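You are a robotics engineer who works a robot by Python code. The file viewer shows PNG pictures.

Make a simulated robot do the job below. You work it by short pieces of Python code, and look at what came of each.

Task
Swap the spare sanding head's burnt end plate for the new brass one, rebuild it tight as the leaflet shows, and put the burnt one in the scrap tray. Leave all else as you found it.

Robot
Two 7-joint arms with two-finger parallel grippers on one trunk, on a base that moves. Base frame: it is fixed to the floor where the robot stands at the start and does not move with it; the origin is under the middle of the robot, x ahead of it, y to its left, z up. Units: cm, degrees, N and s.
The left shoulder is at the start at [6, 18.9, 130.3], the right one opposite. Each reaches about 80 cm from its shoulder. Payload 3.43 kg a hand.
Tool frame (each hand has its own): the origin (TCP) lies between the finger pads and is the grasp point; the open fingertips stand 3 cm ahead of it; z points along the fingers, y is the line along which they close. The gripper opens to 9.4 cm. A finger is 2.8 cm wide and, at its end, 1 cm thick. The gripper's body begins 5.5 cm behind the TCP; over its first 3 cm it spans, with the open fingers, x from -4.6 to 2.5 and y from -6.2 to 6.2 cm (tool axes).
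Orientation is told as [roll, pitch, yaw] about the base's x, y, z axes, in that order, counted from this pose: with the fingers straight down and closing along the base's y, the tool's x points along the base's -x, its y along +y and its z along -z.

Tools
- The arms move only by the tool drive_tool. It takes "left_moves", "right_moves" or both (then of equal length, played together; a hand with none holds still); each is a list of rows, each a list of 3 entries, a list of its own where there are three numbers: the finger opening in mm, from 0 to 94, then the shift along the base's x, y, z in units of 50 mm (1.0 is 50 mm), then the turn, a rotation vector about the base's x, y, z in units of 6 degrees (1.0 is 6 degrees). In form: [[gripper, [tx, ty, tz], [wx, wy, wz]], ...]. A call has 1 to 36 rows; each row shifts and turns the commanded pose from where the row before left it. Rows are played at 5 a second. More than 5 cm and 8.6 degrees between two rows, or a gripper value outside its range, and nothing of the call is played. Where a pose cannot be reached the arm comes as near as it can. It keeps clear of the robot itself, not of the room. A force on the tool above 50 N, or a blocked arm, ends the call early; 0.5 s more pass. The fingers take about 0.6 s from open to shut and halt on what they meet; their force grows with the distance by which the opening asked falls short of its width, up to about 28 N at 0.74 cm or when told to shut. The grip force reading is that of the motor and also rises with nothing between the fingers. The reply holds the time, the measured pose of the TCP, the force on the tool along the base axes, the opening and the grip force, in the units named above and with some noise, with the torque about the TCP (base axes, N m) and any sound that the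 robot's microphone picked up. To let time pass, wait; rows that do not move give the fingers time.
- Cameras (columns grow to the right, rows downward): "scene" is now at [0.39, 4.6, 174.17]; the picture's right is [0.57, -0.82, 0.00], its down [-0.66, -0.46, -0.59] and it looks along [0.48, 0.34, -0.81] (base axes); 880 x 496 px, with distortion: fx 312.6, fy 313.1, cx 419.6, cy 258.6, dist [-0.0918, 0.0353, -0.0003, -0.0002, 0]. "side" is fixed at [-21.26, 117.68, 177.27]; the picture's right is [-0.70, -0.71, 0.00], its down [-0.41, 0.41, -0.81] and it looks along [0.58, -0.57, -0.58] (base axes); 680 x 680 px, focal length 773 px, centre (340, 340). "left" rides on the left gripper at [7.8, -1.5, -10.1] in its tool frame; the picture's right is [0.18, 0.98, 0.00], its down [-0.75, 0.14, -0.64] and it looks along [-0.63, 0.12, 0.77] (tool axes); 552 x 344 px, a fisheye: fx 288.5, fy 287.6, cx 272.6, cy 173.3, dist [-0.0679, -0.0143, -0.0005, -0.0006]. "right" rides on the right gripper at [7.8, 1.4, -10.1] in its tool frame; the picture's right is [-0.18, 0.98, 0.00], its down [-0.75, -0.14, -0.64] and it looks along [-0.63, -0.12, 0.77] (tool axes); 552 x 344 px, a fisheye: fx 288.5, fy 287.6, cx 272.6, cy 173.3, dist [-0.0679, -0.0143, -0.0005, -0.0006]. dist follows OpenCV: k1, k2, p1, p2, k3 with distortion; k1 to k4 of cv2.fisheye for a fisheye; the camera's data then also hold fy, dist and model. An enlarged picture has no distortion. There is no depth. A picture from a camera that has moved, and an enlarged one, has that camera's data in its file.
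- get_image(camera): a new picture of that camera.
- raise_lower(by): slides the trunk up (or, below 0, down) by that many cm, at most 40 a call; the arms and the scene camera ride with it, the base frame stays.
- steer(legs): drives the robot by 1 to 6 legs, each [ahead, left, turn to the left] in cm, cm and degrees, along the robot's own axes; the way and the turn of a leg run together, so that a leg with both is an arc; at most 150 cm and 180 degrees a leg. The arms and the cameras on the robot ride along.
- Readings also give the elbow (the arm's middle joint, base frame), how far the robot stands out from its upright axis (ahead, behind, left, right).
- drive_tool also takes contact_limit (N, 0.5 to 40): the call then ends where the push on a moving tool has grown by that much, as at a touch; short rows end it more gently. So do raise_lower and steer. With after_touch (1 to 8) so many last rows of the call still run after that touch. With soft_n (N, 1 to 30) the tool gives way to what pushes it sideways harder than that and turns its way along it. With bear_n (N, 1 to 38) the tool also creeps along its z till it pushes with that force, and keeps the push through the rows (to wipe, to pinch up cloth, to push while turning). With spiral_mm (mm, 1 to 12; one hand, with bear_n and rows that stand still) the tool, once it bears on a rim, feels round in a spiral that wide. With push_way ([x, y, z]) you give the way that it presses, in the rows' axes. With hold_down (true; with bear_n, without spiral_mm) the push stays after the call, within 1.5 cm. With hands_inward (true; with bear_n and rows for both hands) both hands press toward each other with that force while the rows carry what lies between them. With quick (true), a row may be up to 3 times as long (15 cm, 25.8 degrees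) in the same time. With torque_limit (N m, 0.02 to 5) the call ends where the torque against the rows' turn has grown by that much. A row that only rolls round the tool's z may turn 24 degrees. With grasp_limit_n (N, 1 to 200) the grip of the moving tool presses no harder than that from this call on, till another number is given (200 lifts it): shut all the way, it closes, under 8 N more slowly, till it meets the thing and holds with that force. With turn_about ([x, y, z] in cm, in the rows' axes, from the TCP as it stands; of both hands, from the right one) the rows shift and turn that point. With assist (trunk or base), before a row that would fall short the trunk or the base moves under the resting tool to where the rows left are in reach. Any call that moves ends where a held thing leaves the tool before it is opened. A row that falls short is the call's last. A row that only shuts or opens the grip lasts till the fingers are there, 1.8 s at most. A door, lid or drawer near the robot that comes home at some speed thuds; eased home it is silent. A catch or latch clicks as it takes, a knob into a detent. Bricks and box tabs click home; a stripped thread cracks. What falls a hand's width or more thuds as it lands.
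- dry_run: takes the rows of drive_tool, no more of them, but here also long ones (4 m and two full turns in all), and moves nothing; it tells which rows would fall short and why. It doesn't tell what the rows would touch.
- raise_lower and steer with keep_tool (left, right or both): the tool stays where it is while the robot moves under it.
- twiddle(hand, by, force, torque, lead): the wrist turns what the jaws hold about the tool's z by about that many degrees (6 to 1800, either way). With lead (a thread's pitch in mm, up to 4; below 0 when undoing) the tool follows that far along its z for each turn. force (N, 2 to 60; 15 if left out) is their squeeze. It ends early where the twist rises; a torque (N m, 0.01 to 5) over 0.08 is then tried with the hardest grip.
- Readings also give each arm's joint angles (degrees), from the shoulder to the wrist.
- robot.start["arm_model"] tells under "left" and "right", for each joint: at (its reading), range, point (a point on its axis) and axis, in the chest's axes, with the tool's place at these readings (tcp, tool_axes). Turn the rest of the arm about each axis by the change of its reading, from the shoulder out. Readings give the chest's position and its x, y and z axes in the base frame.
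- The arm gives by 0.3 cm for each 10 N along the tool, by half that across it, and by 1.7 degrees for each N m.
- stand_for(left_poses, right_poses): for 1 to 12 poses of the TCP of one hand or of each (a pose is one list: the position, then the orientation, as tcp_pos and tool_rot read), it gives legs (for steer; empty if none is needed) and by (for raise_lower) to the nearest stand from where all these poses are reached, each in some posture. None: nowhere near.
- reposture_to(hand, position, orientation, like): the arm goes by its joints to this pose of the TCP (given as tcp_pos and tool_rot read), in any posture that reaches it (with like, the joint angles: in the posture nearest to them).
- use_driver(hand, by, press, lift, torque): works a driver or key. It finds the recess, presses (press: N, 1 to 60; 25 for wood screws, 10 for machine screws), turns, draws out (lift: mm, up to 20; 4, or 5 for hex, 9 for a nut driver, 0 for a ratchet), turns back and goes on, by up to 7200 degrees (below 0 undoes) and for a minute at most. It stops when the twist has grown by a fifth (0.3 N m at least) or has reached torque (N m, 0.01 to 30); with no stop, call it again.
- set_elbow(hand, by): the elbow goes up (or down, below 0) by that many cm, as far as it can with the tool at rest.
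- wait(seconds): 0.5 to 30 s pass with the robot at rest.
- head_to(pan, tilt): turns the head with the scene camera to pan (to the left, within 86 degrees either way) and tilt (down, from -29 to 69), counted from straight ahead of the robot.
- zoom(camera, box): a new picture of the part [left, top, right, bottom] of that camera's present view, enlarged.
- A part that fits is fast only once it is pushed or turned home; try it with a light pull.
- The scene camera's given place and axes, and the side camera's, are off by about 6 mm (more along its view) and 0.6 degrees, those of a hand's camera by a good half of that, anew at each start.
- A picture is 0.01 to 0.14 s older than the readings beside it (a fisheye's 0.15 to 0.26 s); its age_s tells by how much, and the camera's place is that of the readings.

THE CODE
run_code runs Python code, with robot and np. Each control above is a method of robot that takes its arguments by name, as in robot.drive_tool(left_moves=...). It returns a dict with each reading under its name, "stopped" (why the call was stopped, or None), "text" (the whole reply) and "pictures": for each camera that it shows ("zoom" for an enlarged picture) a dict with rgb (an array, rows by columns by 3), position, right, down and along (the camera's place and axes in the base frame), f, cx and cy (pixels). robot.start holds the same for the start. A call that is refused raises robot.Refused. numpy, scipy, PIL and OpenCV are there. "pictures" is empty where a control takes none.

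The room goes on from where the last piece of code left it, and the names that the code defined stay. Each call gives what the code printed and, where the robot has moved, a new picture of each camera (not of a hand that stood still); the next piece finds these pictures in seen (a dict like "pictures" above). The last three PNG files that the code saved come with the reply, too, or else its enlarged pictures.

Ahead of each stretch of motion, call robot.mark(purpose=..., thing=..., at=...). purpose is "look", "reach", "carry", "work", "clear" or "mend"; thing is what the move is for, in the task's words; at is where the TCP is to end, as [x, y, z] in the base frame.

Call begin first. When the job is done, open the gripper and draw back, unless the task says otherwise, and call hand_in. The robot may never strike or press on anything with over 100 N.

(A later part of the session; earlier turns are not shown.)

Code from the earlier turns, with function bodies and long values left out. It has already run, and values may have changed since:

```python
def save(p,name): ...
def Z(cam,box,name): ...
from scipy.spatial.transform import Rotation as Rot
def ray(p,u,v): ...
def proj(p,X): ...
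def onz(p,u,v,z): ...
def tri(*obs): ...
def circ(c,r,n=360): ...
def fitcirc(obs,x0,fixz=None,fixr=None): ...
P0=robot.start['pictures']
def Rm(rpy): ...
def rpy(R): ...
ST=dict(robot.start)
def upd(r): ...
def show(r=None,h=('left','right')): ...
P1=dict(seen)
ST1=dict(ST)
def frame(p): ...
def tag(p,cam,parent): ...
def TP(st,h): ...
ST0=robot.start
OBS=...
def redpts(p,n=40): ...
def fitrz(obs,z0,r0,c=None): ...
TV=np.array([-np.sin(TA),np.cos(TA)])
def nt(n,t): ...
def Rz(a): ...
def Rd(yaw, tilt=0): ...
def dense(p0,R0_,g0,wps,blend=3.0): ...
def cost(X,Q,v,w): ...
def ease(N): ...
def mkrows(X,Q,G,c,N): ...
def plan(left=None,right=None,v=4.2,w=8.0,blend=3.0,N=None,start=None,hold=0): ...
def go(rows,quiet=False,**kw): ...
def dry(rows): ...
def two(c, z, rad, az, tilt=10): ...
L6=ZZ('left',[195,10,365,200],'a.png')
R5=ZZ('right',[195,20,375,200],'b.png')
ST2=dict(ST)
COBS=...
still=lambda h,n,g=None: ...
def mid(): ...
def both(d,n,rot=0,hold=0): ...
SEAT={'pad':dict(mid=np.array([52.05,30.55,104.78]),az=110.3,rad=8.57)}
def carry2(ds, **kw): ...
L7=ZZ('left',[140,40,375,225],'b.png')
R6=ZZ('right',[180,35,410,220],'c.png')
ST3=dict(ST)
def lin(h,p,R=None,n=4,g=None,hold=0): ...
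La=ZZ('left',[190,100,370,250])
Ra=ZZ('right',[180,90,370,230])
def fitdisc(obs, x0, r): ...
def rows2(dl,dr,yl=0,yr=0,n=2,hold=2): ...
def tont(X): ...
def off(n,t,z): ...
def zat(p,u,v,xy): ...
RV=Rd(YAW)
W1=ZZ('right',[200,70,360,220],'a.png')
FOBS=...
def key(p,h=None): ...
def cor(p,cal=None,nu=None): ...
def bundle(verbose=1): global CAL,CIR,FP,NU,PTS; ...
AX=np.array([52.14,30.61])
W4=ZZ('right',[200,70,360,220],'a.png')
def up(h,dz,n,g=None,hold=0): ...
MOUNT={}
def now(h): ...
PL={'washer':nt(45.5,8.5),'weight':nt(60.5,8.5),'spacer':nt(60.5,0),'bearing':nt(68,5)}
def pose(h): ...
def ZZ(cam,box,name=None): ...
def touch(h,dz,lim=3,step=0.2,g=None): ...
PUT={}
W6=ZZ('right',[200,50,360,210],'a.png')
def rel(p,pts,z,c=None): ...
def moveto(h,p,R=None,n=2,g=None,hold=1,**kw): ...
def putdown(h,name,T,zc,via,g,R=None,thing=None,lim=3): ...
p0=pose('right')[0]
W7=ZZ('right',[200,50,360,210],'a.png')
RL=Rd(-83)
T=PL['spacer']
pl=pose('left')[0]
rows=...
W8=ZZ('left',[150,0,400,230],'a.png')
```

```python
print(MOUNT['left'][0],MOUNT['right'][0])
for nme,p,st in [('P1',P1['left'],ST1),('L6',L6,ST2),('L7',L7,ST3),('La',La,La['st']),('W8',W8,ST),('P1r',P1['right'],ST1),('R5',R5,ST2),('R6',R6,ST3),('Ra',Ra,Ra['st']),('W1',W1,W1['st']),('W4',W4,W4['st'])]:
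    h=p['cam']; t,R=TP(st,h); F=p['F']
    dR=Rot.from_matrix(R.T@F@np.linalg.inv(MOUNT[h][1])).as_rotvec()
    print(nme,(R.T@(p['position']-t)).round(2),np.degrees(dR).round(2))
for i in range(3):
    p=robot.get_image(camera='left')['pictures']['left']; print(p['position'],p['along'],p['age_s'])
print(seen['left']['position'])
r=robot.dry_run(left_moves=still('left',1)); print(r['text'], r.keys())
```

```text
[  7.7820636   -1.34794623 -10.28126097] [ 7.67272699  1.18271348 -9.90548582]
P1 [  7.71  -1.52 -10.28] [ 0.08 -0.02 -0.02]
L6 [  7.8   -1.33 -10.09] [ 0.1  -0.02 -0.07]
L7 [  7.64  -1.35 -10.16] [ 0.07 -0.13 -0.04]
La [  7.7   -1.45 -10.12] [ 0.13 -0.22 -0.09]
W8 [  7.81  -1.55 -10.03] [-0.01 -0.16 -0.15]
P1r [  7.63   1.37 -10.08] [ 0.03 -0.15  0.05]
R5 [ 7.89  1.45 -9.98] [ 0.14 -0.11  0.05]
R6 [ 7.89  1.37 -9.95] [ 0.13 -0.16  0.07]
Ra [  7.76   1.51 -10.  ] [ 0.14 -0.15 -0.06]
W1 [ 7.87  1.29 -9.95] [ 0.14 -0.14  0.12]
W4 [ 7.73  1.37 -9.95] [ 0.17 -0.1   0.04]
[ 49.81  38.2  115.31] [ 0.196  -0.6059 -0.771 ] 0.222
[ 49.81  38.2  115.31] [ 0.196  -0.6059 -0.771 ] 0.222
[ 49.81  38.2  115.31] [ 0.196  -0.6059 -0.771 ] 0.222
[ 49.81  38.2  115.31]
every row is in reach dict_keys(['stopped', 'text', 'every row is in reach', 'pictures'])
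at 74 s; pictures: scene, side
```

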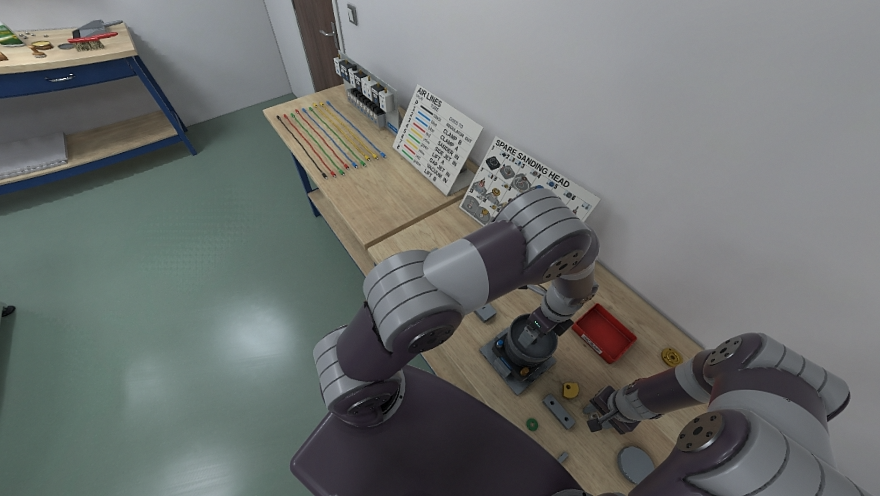

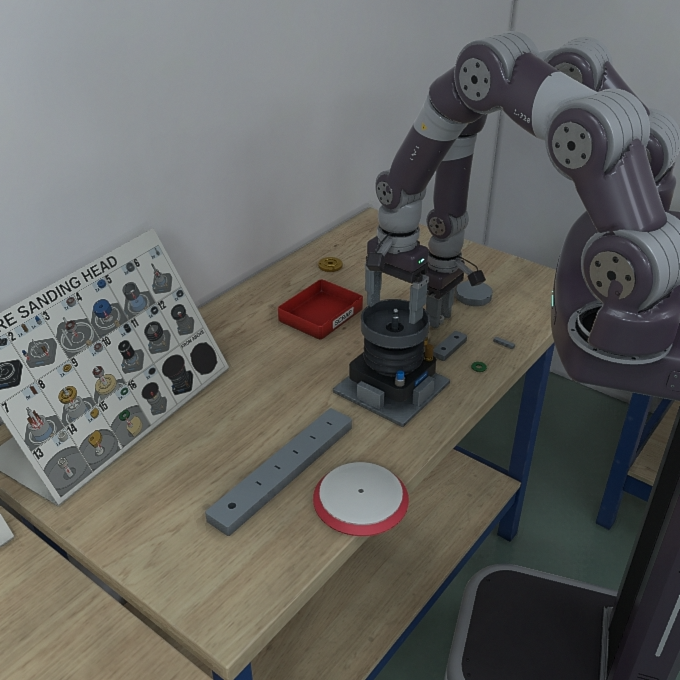

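```python
for h,lst,nom in(('left',[(P0['left'],ST0),(P1['left'],ST1),(L6,ST2),(L7,ST3),(La,La['st']),(W8,ST)],[7.78,-1.45,-10.12]),('right',[(P0['right'],ST0),(P1['right'],ST1),(R5,ST2),(R6,ST3),(Ra,Ra['st']),(W1,W1['st']),(W4,W4['st'])],[7.79,1.4,-10.05])):
    M=np.mean([TP(st,h)[1].T@p['F'] for p,st in lst],0); U,_,Vt=np.linalg.svd(M); MOUNT[h]=(np.array(nom),U@Vt)
def camtool(p):
    h=p['cam']; R=p['F']@MOUNT[h][1].T; U,_,Vt=np.linalg.svd(R); R=U@Vt; return np.array(p['position'])-R@MOUNT[h][0],R
def cpose(h):
    p=robot.get_image(camera=h)['pictures'][h]; tag(p,h,p); return camtool(p)
def pose(h):
    t,R=cpose(h); t2,R2_=TP(ST,h); U,_,Vt=np.linalg.svd(R+R2_); return (t+t2)/2,U@Vt
FOBS=[o for i,o in enumerate(FOBS) if i not in(29,30,31)]
FOBS+=[(W8,148,303,'left',1,-1),(W8,407,348,'left',1,1),(W8,380,410,'left',-1,1),(W7,338,175,'right',1,1),(W7,116,214,'right',1,-1),(W7,157,355,'right',-1,-1),
       (W6,398,163,'right',1,1),(W6,57,222,'right',1,-1),(W6,103,361,'right',-1,-1),(W4,352,113,'right',1,1),(W4,102,156,'right',1,-1),(W4,143,300,'right',-1,-1)]
for o in FOBS:
    p=o[0]
    if p['cam'] in('left','right'):
        t,R=camtool(p); st=dict(p['st']); st[p['cam']+'_tcp_pos']=t; st[p['cam']+'_tool_rot']=rpy(R); p['st']=st
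OBS['tip']+=[(W8,266,365),(W7,254,326),(W6,322,273),(W4,245,264)]
OBS['blue']+=[(W8,170,120)]; OBS['cornerBL']+=[(W8,452,72)]
COBS['shroud']+=[(W8,[(86,300),(118,210),(190,156),(270,142),(350,160),(420,218),(447,310),(410,398),(330,450),(260,462),(180,445)])]
s=bundle(2)
def totool(p,u,v,zt):
    t,R=camtool(p); o,d=ray(cor(p),u,v); o=R.T@(o-t); d=R.T@d; return o+d*(zt-o[2])/d[2]
for p,u,v,h,sx,sy in FOBS:
    if p['cam']==h: print(h,sx,sy,p['st'][h+'_grip_width']/2,totool(p,u,v,3.0).round(2))
```

```text
rms 0.5345644282545027 [(('tool', 6, 'right'), -4.6), (('cornerL', 1, 'side'), 2.7), (('pad', 3, 'right'), -2.5), (('prior', 'left'), -2.3), (('pad', 3, 'right'), -2.0), (('tool', 7, 'side'), -1.6)] fp [1.36 0.1  3.  ]
scene [ 0.03  0.03 -0.34 -0.12  0.39  0.13] [0.29 0.27 0.25 0.15 0.17 0.16]
side [ 0.32  0.05  0.27 -0.05  0.14  0.19] [0.35 0.28 0.33 0.12 0.15 0.11]
left [-0.07 -0.66 -0.47 -0.36 -0.39 -0.01] [0.04 0.05 0.1  0.14 0.14 0.11]
right [ 0.18  0.4   0.12 -0.13  0.11 -0.25] [0.04 0.06 0.12 0.17 0.15 0.12]
blue [46.82 34.78 93.75] [0.07 0.07 0.11]
brass [48.02 25.47 94.14] [0.09 0.09 0.13]
cornerL [43.19 37.55 85.75] [0.08 0.07 0.17]
cornerR [45.2  21.92 85.78] [0.09 0.09 0.15]
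s1 [51.43 47.76 87.23] [0.09 0.08 0.13]
s2 [50.88 52.2  87.23] [0.09 0.08 0.13]
s3 [50.3  56.68 87.23] [0.1  0.09 0.14]
s4 [49.75 61.13 87.22] [0.11 0.1  0.15]
s5 [49.14 65.6  87.25] [0.12 0.11 0.15]
hole [48.39 71.53 87.27] [0.16 0.13 0.21]
h1 [51.92 15.64 86.43] [0.15 0.14 0.2 ]
h2 [52.51 10.71 86.48] [0.17 0.19 0.24]
plate [92.82  7.11 85.83] [0.35 0.29 0.31]
cornerBL [58.91 39.55 85.76] [0.12 0.1  0.19]
cornerBR [60.87 23.81 85.86] [0.16 0.13 0.37]
padhole [62.11 49.25 86.79] [0.1  0.11 0.14]
tip [ 52.09  30.62 102.39] [0.08 0.07 0.11]
('left', 0.0) [ 0.   -0.01  0.01]
('left', 2.3) [ 0.03 -0.08  0.02]
('left', 6.6) [ 0.11 -0.07 -0.04]
('left', 13.5) [ 0.    0.11 -0.04]
('left', 74.3) [ 0.13 -0.03  0.07]
('right', 0.0) [-0.1   0.13 -0.01]
('right', 2.3) [-0.11 -0.13 -0.06]
('right', 6.6) [0.06 0.13 0.01]
('right', 13.5) [-0.04  0.01 -0.01]
('right', 41.2) [-0.1  -0.05  0.02]
('right', 43.2) [-0.   -0.04  0.  ]
('right', 54.1) [-0.01  0.1  -0.  ]
('right', 64.5) [ 0.07 -0.    0.04]
('scene', 0.0) [-0.04 -0.02 -0.07]
('scene', 2.3) [-0.04 -0.    0.01]
('scene', 6.6) [ 0.02 -0.01  0.01]
('scene', 13.5) [0.03 0.02 0.05]
('scene', 41.2) [0.   0.01 0.01]
pad [ 52.1   30.66 103.13   7.45] [0.08 0.07 0.1  0.03]
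back [62.15 49.25 86.65  6.55] [0.09 0.08 0.13 0.03]
shroud [ 52.06  30.63 100.89   6.06] [0.08 0.08 0.11 0.04]
washer [ 52.06  30.63 101.22   1.48] [0.09 0.07 0.11 0.03]
right 1 1 2.14 [1.37 2.24 3.  ]
right 1 -1 2.14 [ 1.35 -2.27  3.  ]
right -1 -1 2.14 [-1.67 -2.3   3.  ]
right 1 1 3.02 [1.39 3.13 3.  ]
right 1 -1 3.02 [ 1.35 -3.14  3.  ]
right -1 -1 3.02 [-1.31 -3.13  3.  ]
right 1 1 3.005 [1.34 3.17 3.  ]
right 1 -1 3.005 [ 1.33 -3.1   3.  ]
right -1 -1 3.005 [-1.33 -3.13  3.  ]
left 1 -1 3.025 [ 1.4  -3.11  3.  ]
left 1 1 3.025 [1.32 3.16 3.  ]
left 1 -1 3.025 [ 1.38 -3.13  3.  ]
left 1 1 3.025 [1.31 3.12 3.  ]
left -1 1 3.025 [-1.33  3.12  3.  ]
left 1 -1 3.53 [ 1.39 -3.64  3.  ]
left 1 1 3.53 [1.35 3.65 3.  ]
left -1 1 3.53 [-1.32  3.62  3.  ]
right 1 1 3.515 [1.4  3.62 3.  ]
right 1 -1 3.515 [ 1.36 -3.65  3.  ]
right -1 -1 3.515 [-1.3 -3.6  3. ]
left 1 -1 4.69 [ 1.36 -4.79  3.  ]
left 1 1 4.69 [1.35 4.82 3.  ]
left -1 1 4.69 [-1.35  4.8   3.  ]
left 1 -1 3.985 [ 1.36 -4.08  3.  ]
left 1 1 3.985 [1.28 4.06 3.  ]
left -1 1 3.985 [-1.32  4.05  3.  ]
right 1 1 1.725 [1.37 1.82 3.  ]
right 1 -1 1.725 [ 1.35 -1.78  3.  ]
right -1 -1 1.725 [-1.46 -1.81  3.  ]
right 1 1 2.69 [1.39 2.76 3.  ]
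right 1 -1 2.69 [ 1.39 -2.77  3.  ]
right -1 -1 2.69 [-1.42 -2.82  3.  ]
right 1 1 1.88 [1.36 2.   3.  ]
right 1 -1 1.88 [ 1.36 -1.96  3.  ]
right -1 -1 1.88 [-1.44 -2.02  3.  ]
at 74 s; pictures: none, as the robot has not moved
```

```python
AX=np.array([52.08,30.63])
robot.mark(purpose='reach',thing='shroud',at=[*AX,102.0])
r=moveto('left',np.r_[AX,102.0],RL,3,g=84,hold=0); print(pose('left')[0])
r=go(dict(left_moves=still('left',3,94)))
SEAT['shroud']=dict(p=pose('left')[0],R=pose('left')[1],w=ST['left_grip_width'],pic=ZZ('left',[150,10,400,230],'a.png')); print(SEAT['shroud']['p'])
robot.mark(purpose='carry',thing='shroud',at=np.r_[nt(66,42),89].round(1).tolist())
r=go(dict(left_moves=up('left',0.8,4,hold=2)),contact_limit=20); print(pose('left')[0])
ZZ('side',[340,265,454,379],'b.png')
```

```text
stopped: None t 75.4
left [52.13, 30.55, 102.13] [0.1, 0.2, -82.8] F [-0.9, 0.1, 0.1] M [-0.04, 0.0, 0.01] w 8.42 0.0
left joints allow a turn about the tool's z of: [90.0, -250.0]
[ 52.10063602  30.43809841 102.04983828]
stopped: None t 76.3
left [52.1, 30.56, 102.14] [0.0, 0.2, -82.8] F [-3.3, -0.9, -1.0] M [-0.03, 0.02, -0.05] w 9.21 0.1
left joints allow a turn about the tool's z of: [90.0, -250.0]
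[ 52.07126674  30.44483767 102.06132659]
stopped: None t 77.7
left [52.01, 30.45, 102.65] [0.0, 0.2, -82.8] F [-0.1, 0.5, -0.3] M [-0.02, 0.0, 0.02] w 9.21 0.0
left joints allow a turn about the tool's z of: [90.0, -250.0]
heard: pop
[ 52.02302291  30.47188989 102.69151691]
at 78 s; pictures: scene, left, side, a.png, b.png
```

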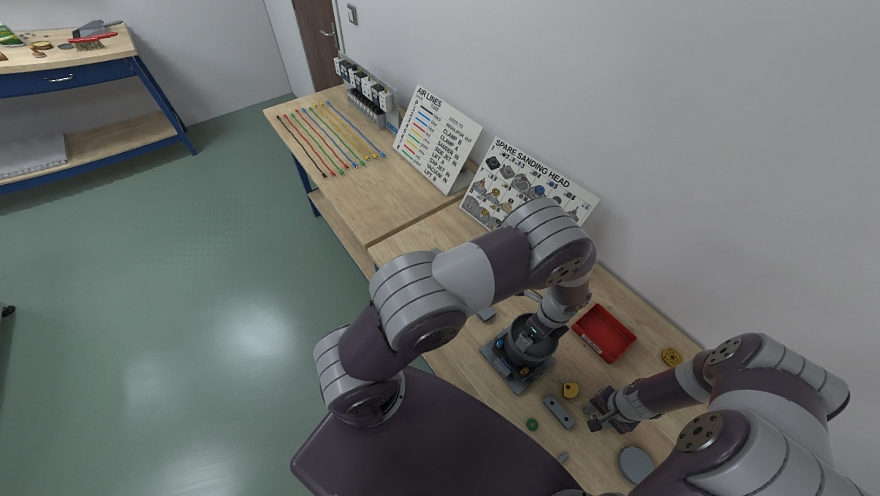

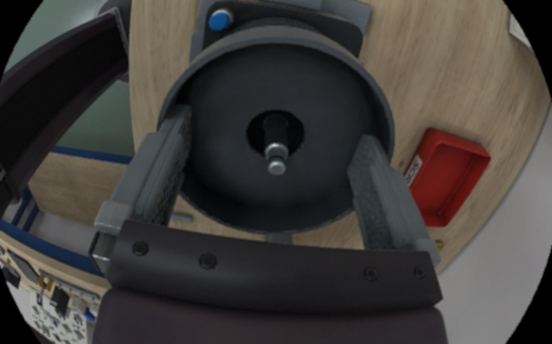

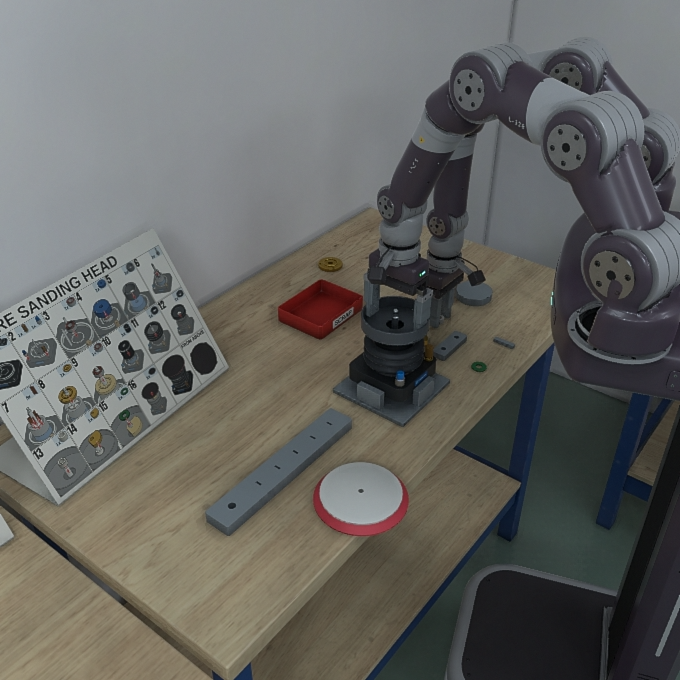

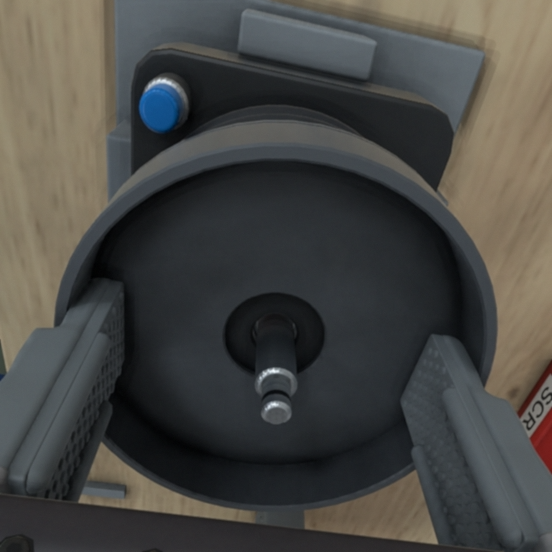

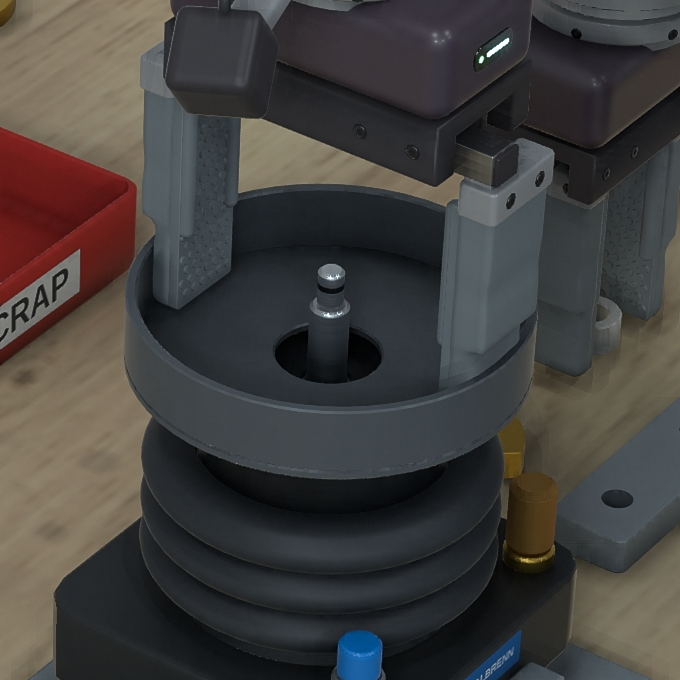

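```python
r=go(dict(left_moves=up('left',1.0,2)+up('left',5.0,4))); print(pose('left')[0])
B1=ZZ('side',[335,265,459,389],'a.png'); B2=ZZ('scene',[490,305,580,385],'b.png')
```

```text
stopped: None t 79.4
left [52.19, 30.65, 108.6] [0.0, 0.2, -82.8] F [-0.2, -0.3, -0.5] M [0.01, -0.01, 0.02] w 9.21 0.1
left joints allow a turn about the tool's z of: [90.0, -250.0]
[ 52.14846324  30.64598569 108.64347382]
at 79 s; pictures: scene, left, side, a.png, b.png
```

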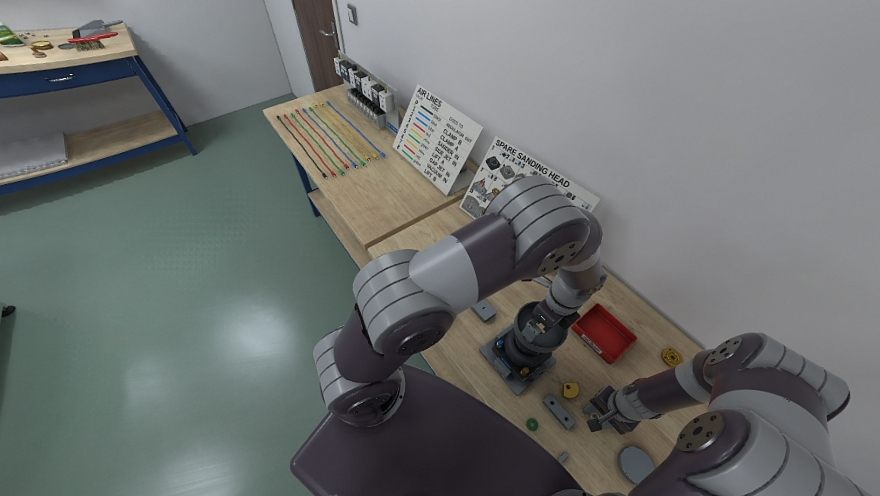

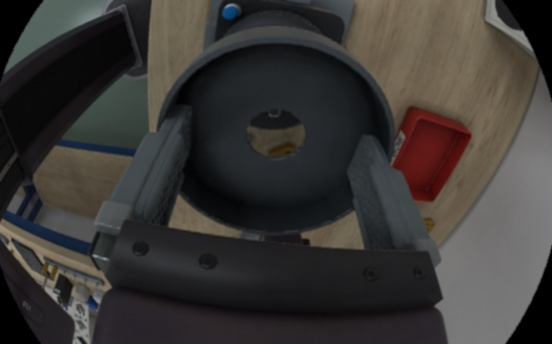

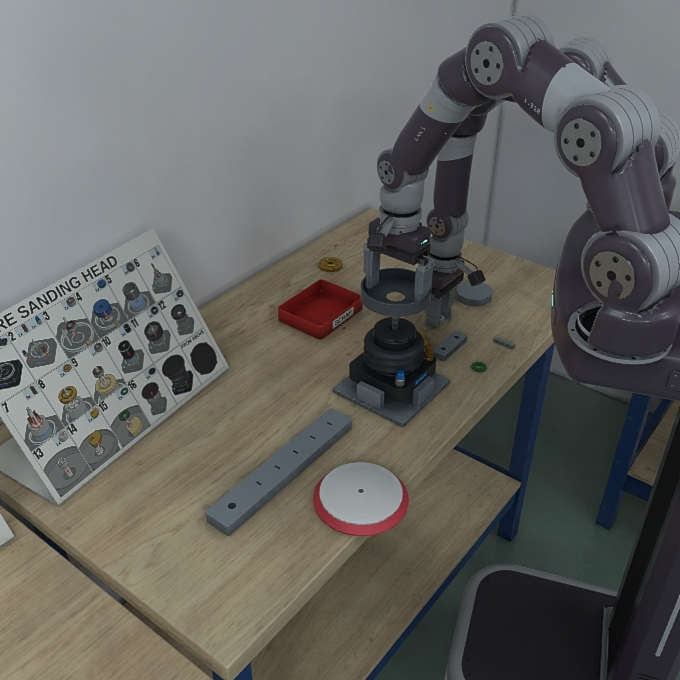

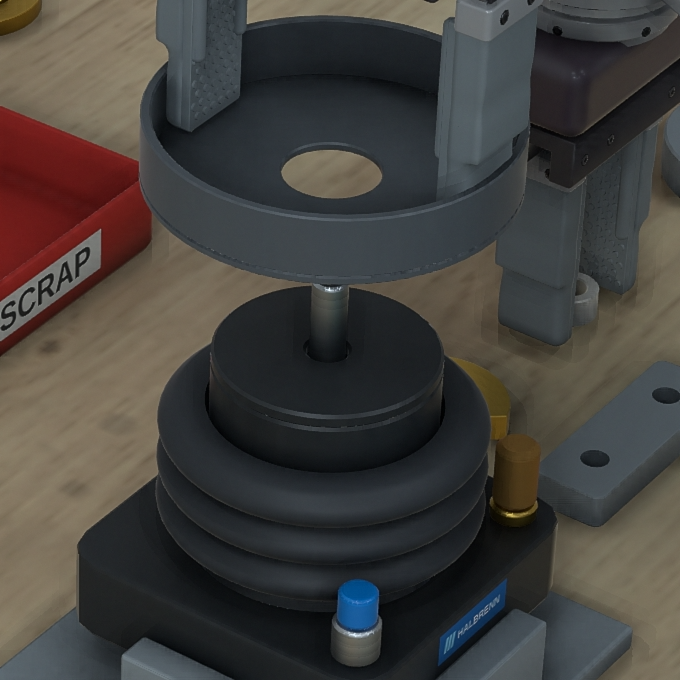

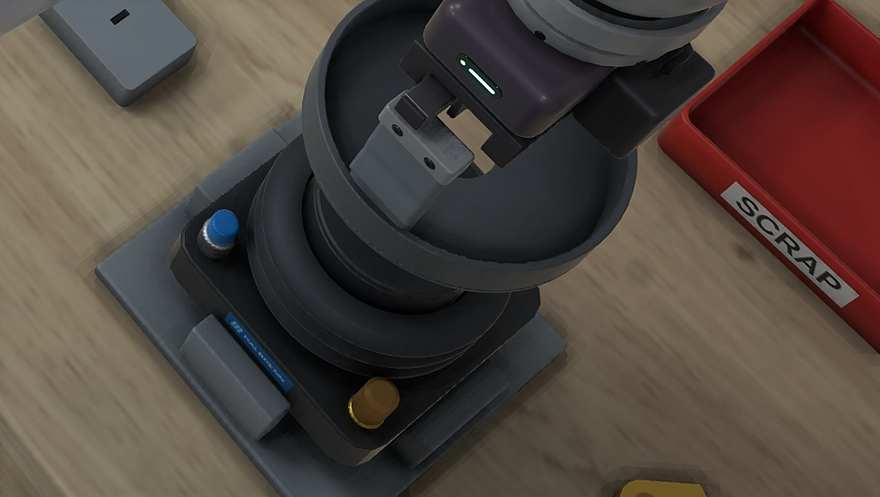

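```python
print('housing top',fitrz([(B1,[(211,350),(235,310),(400,302),(443,355),(420,395),(330,417),(245,398)])],98.4,3.7))
print('bellows in',fitrz([(B1,[(206,405),(240,452),(325,472),(410,452),(444,410)]),(B2,[(303,200),(320,265),(370,305),(430,313)])],96,3.8))
for nme,pts in(('r1',[(158,415),(200,480),(325,513),(450,480),(490,415)]),('r2',[(156,460),(200,522),(325,555),(450,520),(488,460)]),('r3',[(156,500),(200,563),(300,593),(450,560),(486,500)])): print(nme,fitrz([(B1,pts)],94,5.4))
PL['shroud']=nt(47,66); T=PL['shroud']; AZ=97.1
Lp,Rp=two(AX,96.0,7.0,AZ,0)
pr=pose('right')[0]
robot.mark(purpose='carry',thing='shroud',at=np.r_[T,88.7].round(1).tolist())
rows=plan(left=[(np.r_[nt(48,62),106],),(np.r_[T,89.5],RL)],right=[(pr+[0,0,9],),(np.r_[Rp[0][:2]-1.5*TV,101],Rp[1],36)],v=3.6,blend=6)
dry(rows); r=go(rows)
r=touch('left',-(pose('left')[0][2]-88.3),3,0.25); PUT['shroud']=pose('left'); print(PUT['shroud'][0])
print(robot.dry_run(**plan(left=[(np.r_[T,101],),(Lp[0]+[0,0,5],Lp[1]),(two(AX,96,6.4,AZ,0)[0])],right=[two(AX,96,6.4,AZ,0)[1]]))['text'])
```

```text
housing top (array([98.45,  3.77]), 0.052)
bellows in (array([96.41,  3.92]), 0.067)
r1 (array([95.92,  5.44]), 0.102)
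r2 (array([94.27,  5.47]), 0.098)
r3 (array([92.64,  5.49]), 0.076)
17 rows: every row is in reach
stopped: None t 84.0
left [38.6, 71.4, 89.45] [0.0, -0.1, -83.0] F [0.2, 0.6, -0.5] M [0.04, -0.03, 0.02] w 9.21 0.0
right [53.12, 22.3, 101.14] [0.1, 0.2, 97.4] F [0.2, 0.3, -0.6] M [0.03, 0.01, 0.02] w 3.56 0.0
left joints allow a turn about the tool's z of: [30.0, -310.0]
right joints allow a turn about the tool's z of: [230.0, -110.0]
stopped: stopped in row 4 (left hand): the force on the tool changed by as much as was asked; the commanded pose now lies on the row's line, as far along as the tool got t 85.4
left [38.61, 71.4, 89.35] [0.0, -0.1, -82.9] F [0.5, -0.2, 1.3] M [-0.03, -0.02, 0.01] w 9.21 0.0
left joints allow a turn about the tool's z of: [30.0, -310.0]
stopped in row 4 (left hand): the force on the tool changed by as much as was asked; the commanded pose now lies on the row's line, as far along as the tool got
[38.63203041 71.3630379  89.26144259]
every row is in reach
at 85 s; pictures: scene, right, left, side
```

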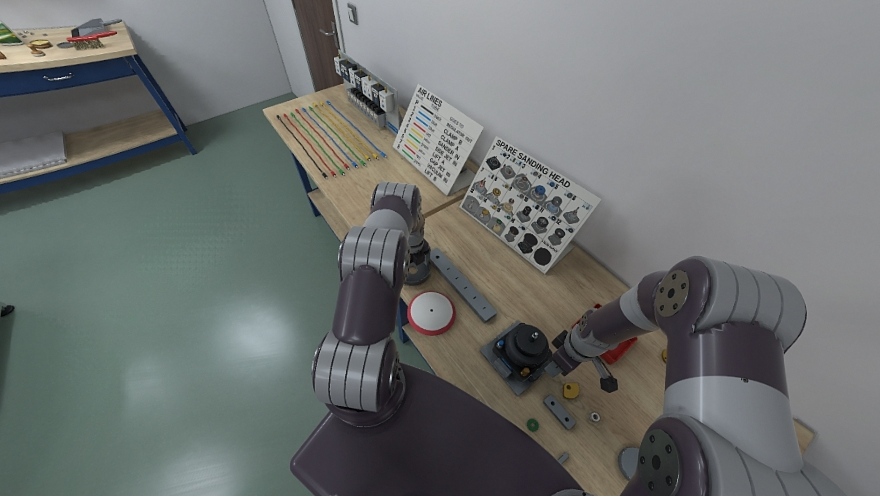

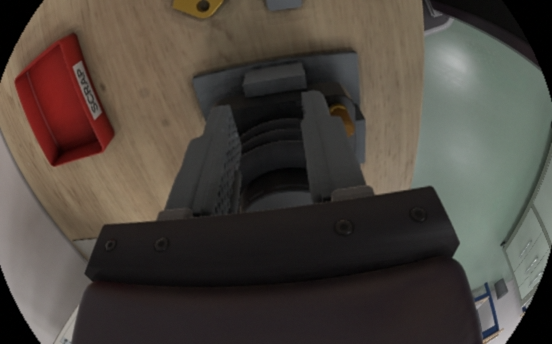

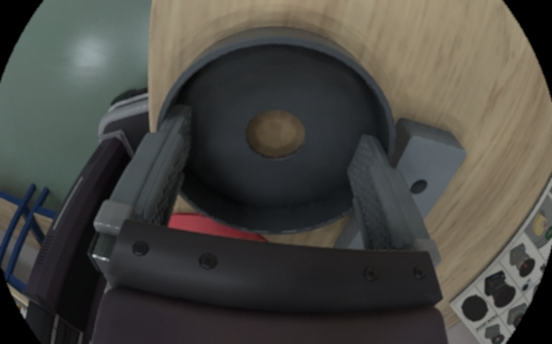

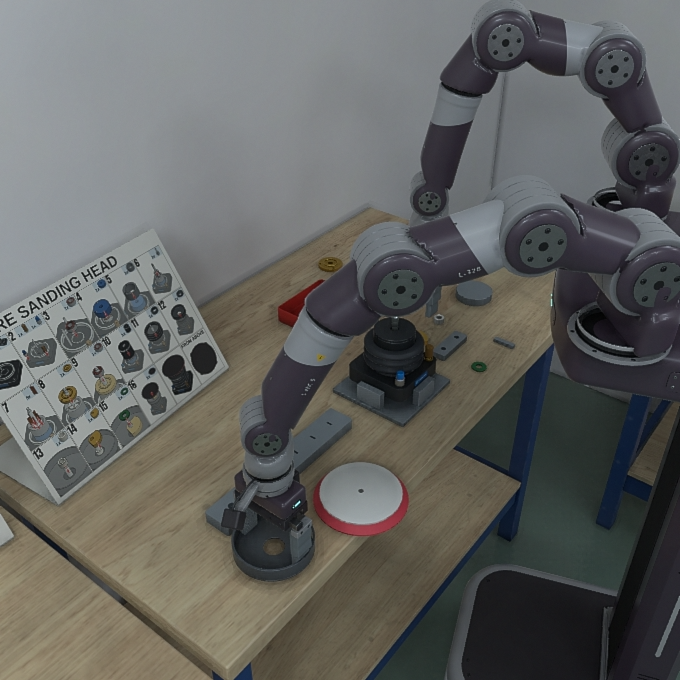

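```python
robot.mark(purpose='clear',thing='shroud',at=np.r_[T,96].round(1).tolist())
go(dict(left_moves=still('left',1,80)),quiet=True)
ZB=96.35; Lp,Rp=two(AX,ZB,6.95,AZ,0)
robot.mark(purpose='reach',thing='bellows',at=Lp[0].round(1).tolist())
pl,pr=pose('left')[0],pose('right')[0]
rows=plan(left=[(pl+[0,0,8],),(np.r_[Lp[0][:2]+2.5*TV,99.5],Lp[1],36),(Lp[0],)],right=[(Rp[0]+[0,0,2],Rp[1]),(Rp[0],)],blend=3)
r=go(rows); print(mid(),pose('left')[0],pose('right')[0],Lp[0],Rp[0])
ZZ('side',[335,275,459,399],'a.png'); ZZ('scene',[490,305,580,385],'b.png')
```

```text
stopped: None t 89.5
left [51.08, 37.59, 96.14] [0.1, 0.1, -82.5] F [0.6, 0.5, -0.1] M [0.0, -0.01, -0.02] w 3.64 0.1
right [52.97, 23.74, 96.41] [0.1, 0.2, 97.4] F [0.3, -0.2, 0.0] M [0.02, 0.0, 0.01] w 3.56 0.0
left joints allow a turn about the tool's z of: [80.0, -260.0]
right joints allow a turn about the tool's z of: [220.0, -120.0]
(array([51.98, 30.61, 96.27]), np.float64(7.0), np.float64(97.9)) [51.01639836 37.54344073 96.21329126] [52.94065505 23.66683836 96.3305034 ] [51.22096974 37.52670697 96.35      ] [52.93903026 23.73329303 96.35      ]
at 90 s; pictures: scene, right, left, side, a.png, b.png
```

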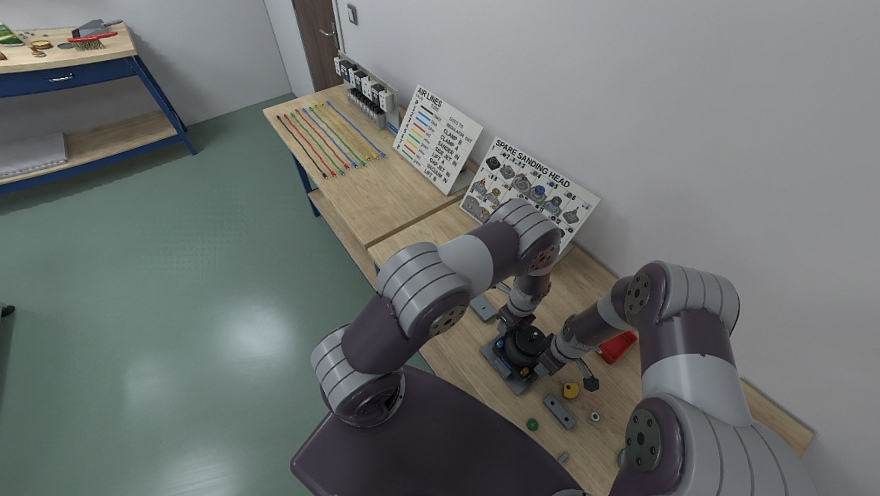

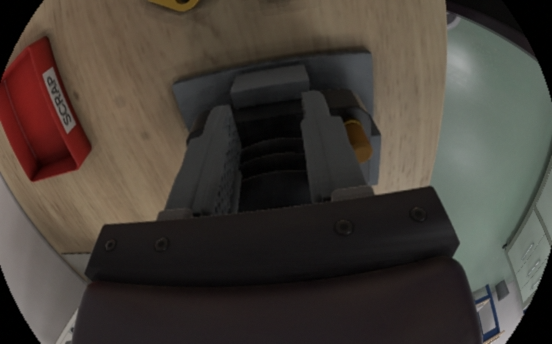

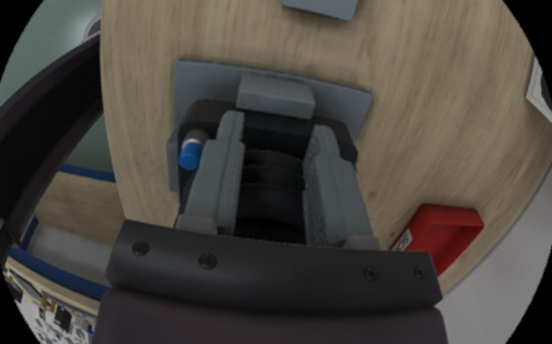

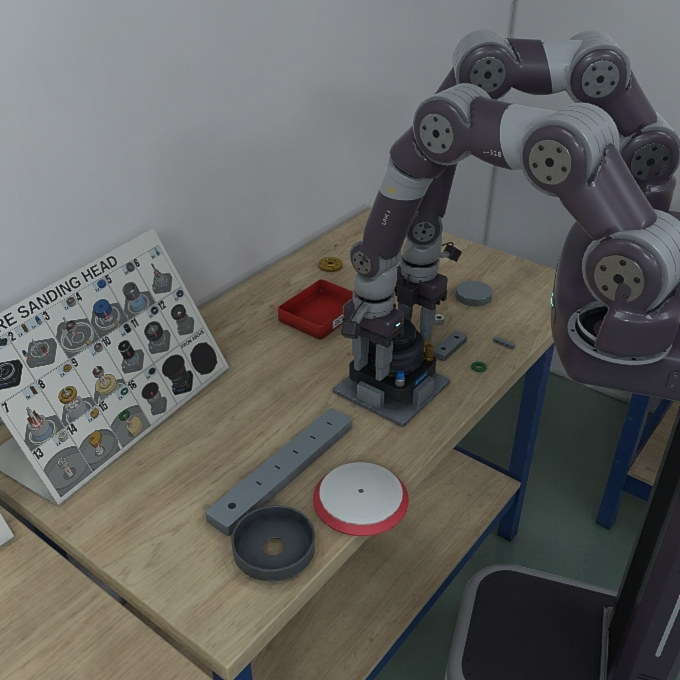

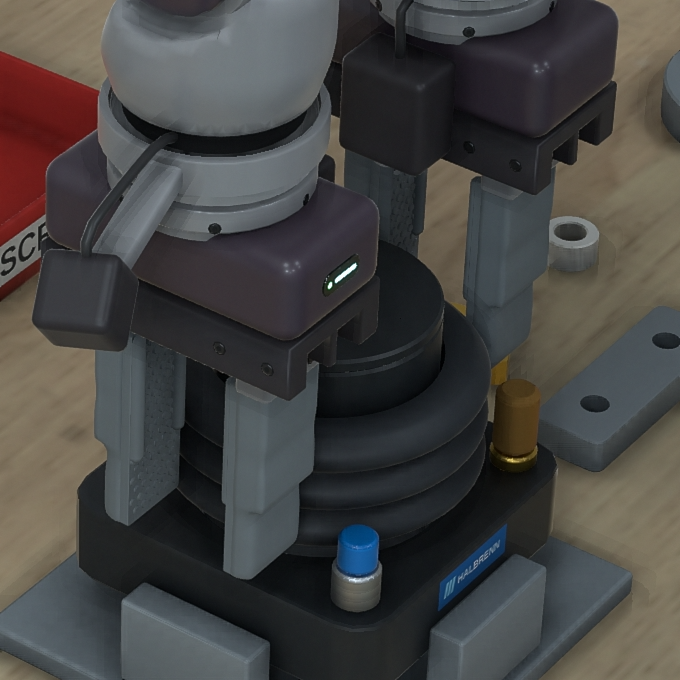

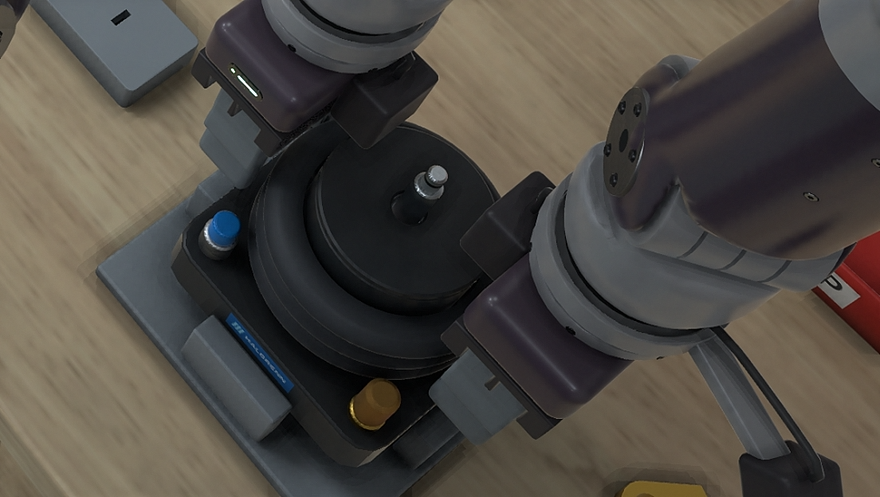

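```python
r=go(rows2([.17,-.3,.1],[-.03,.3,0],n=2,hold=0),quiet=True)
r=go(dict(left_moves=still('left',4),right_moves=still('right',4)),bear_n=14,hands_inward=True); print(mid())
```

```text
stopped: None t 91.3
left [51.34, 37.03, 96.38] [-0.1, 0.2, -83.2] F [-3.1, 14.7, 0.3] M [-0.01, 0.1, -0.3] w 3.63 0.6
right [52.83, 24.35, 96.3] [0.3, 0.4, 97.4] F [4.4, -12.4, 0.4] M [-0.02, -0.05, 0.03] w 3.53 0.1
left joints allow a turn about the tool's z of: [80.0, -250.0]
right joints allow a turn about the tool's z of: [220.0, -120.0]
(array([52.1 , 30.64, 96.34]), np.float64(6.37), np.float64(96.9))
at 91 s; pictures: scene, right, left, side
```

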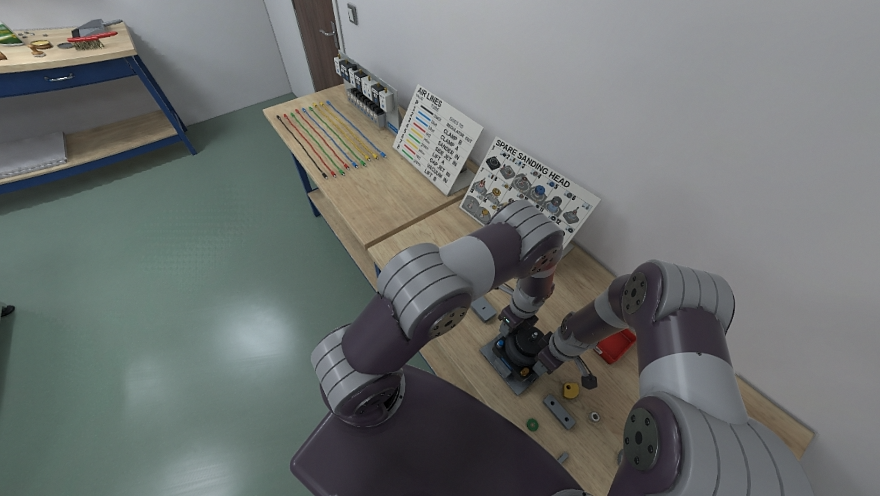

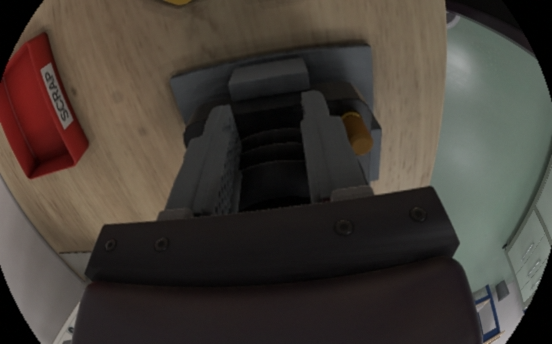

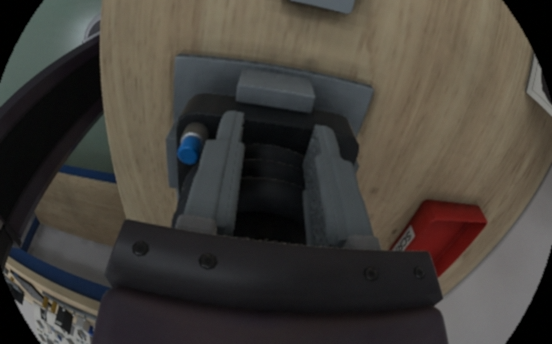

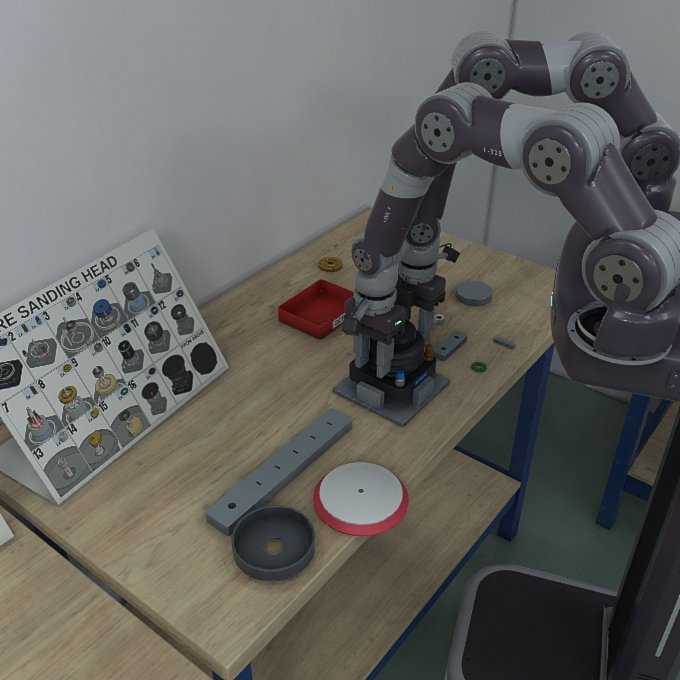

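```python
SEAT['bellows']=dict(mid=mid()[0],L=pose('left'),R=pose('right'),picL=ZZ('left',[190,60,370,240]),picR=ZZ('right',[190,60,370,240]))
robot.mark(purpose='carry',thing='bellows',at=np.r_[nt(66,34.6),90.5].round(1).tolist())
r=go(rows2([0,0,.6],[0,0,.6],-0.9,0.3,n=3,hold=2),bear_n=14,hands_inward=True); print(mid())
ZZ('side',[335,275,459,399],'a.png')
```

```text
stopped: None t 92.8
left [51.28, 37.01, 96.91] [-0.1, 0.3, -83.8] F [-2.6, 15.8, -0.2] M [0.04, 0.06, -0.13] w 3.65 1.6
right [52.7, 24.24, 96.74] [0.3, 0.2, 97.3] F [2.2, -15.8, -0.4] M [-0.06, -0.05, 0.03] w 3.53 0.1
left joints allow a turn about the tool's z of: [80.0, -260.0]
right joints allow a turn about the tool's z of: [220.0, -120.0]
(array([51.94, 30.59, 96.85]), np.float64(6.46), np.float64(96.9))
at 93 s; pictures: scene, right, left, side, a.png
```

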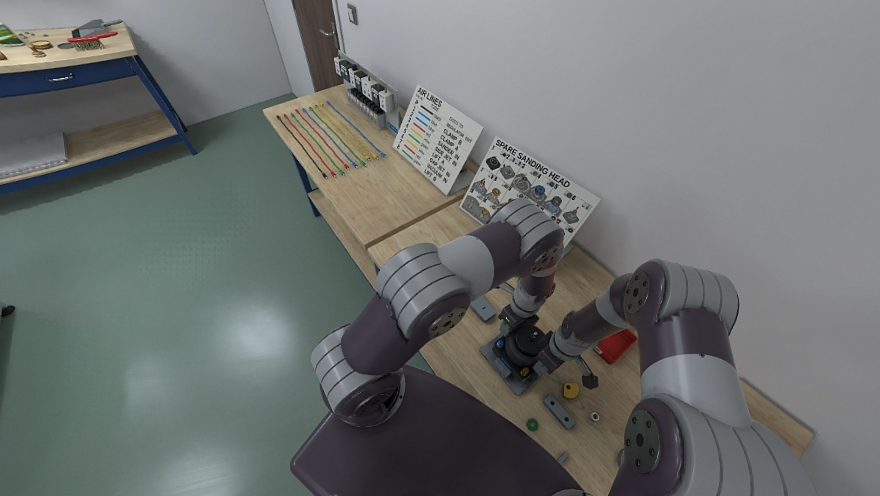

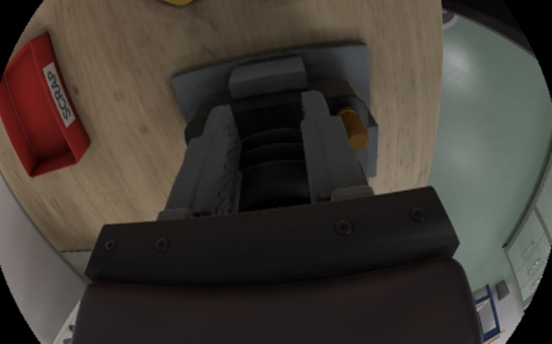

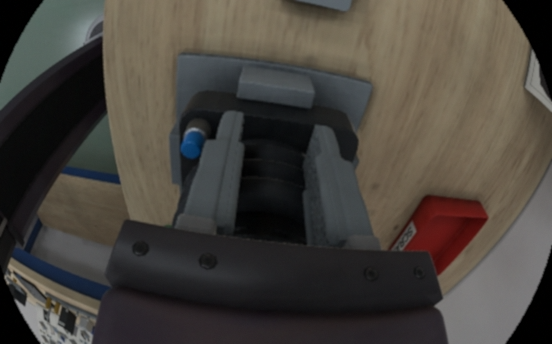

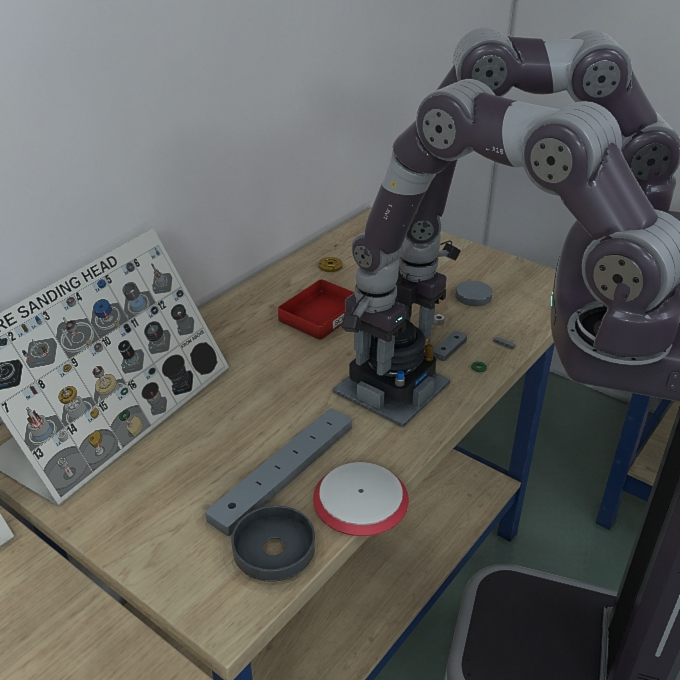

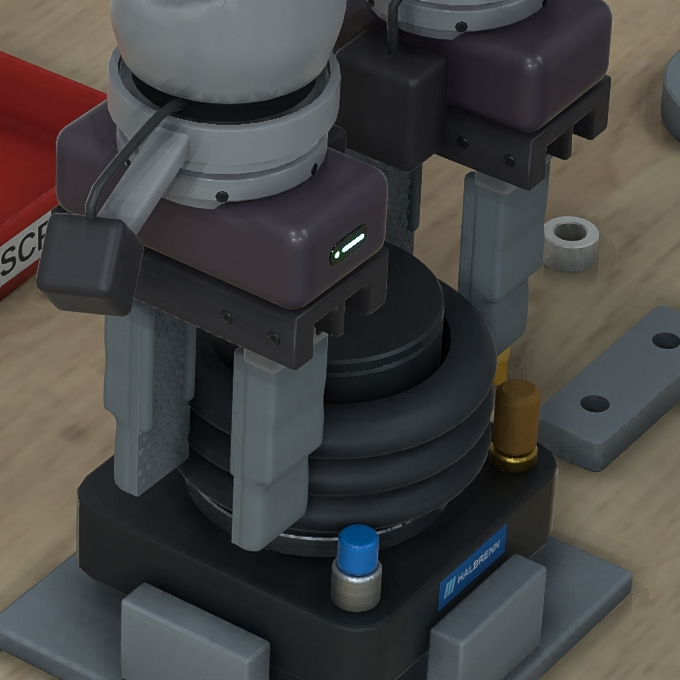

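```python
r=go(rows2([.08,0,12],[.08,0,12],n=14,hold=0),bear_n=14,hands_inward=True); print(mid())
H1=ZZ('side',[335,275,459,399],'a.png'); H2=ZZ('scene',[490,305,580,385],'b.png')
```

```text
stopped: None t 96.1
left [51.47, 36.97, 108.93] [0.0, 0.3, -83.7] F [-1.6, 14.1, -0.3] M [0.07, 0.02, -0.07] w 3.65 1.6
right [52.87, 24.26, 108.85] [0.2, 0.4, 97.4] F [1.1, -14.0, -0.8] M [-0.08, 0.0, 0.05] w 3.55 0.1
left joints allow a turn about the tool's z of: [80.0, -260.0]
right joints allow a turn about the tool's z of: [220.0, -120.0]
(array([ 52.17,  30.59, 108.89]), np.float64(6.4), np.float64(97.0))
at 96 s; pictures: scene, right, left, side, a.png, b.png
```

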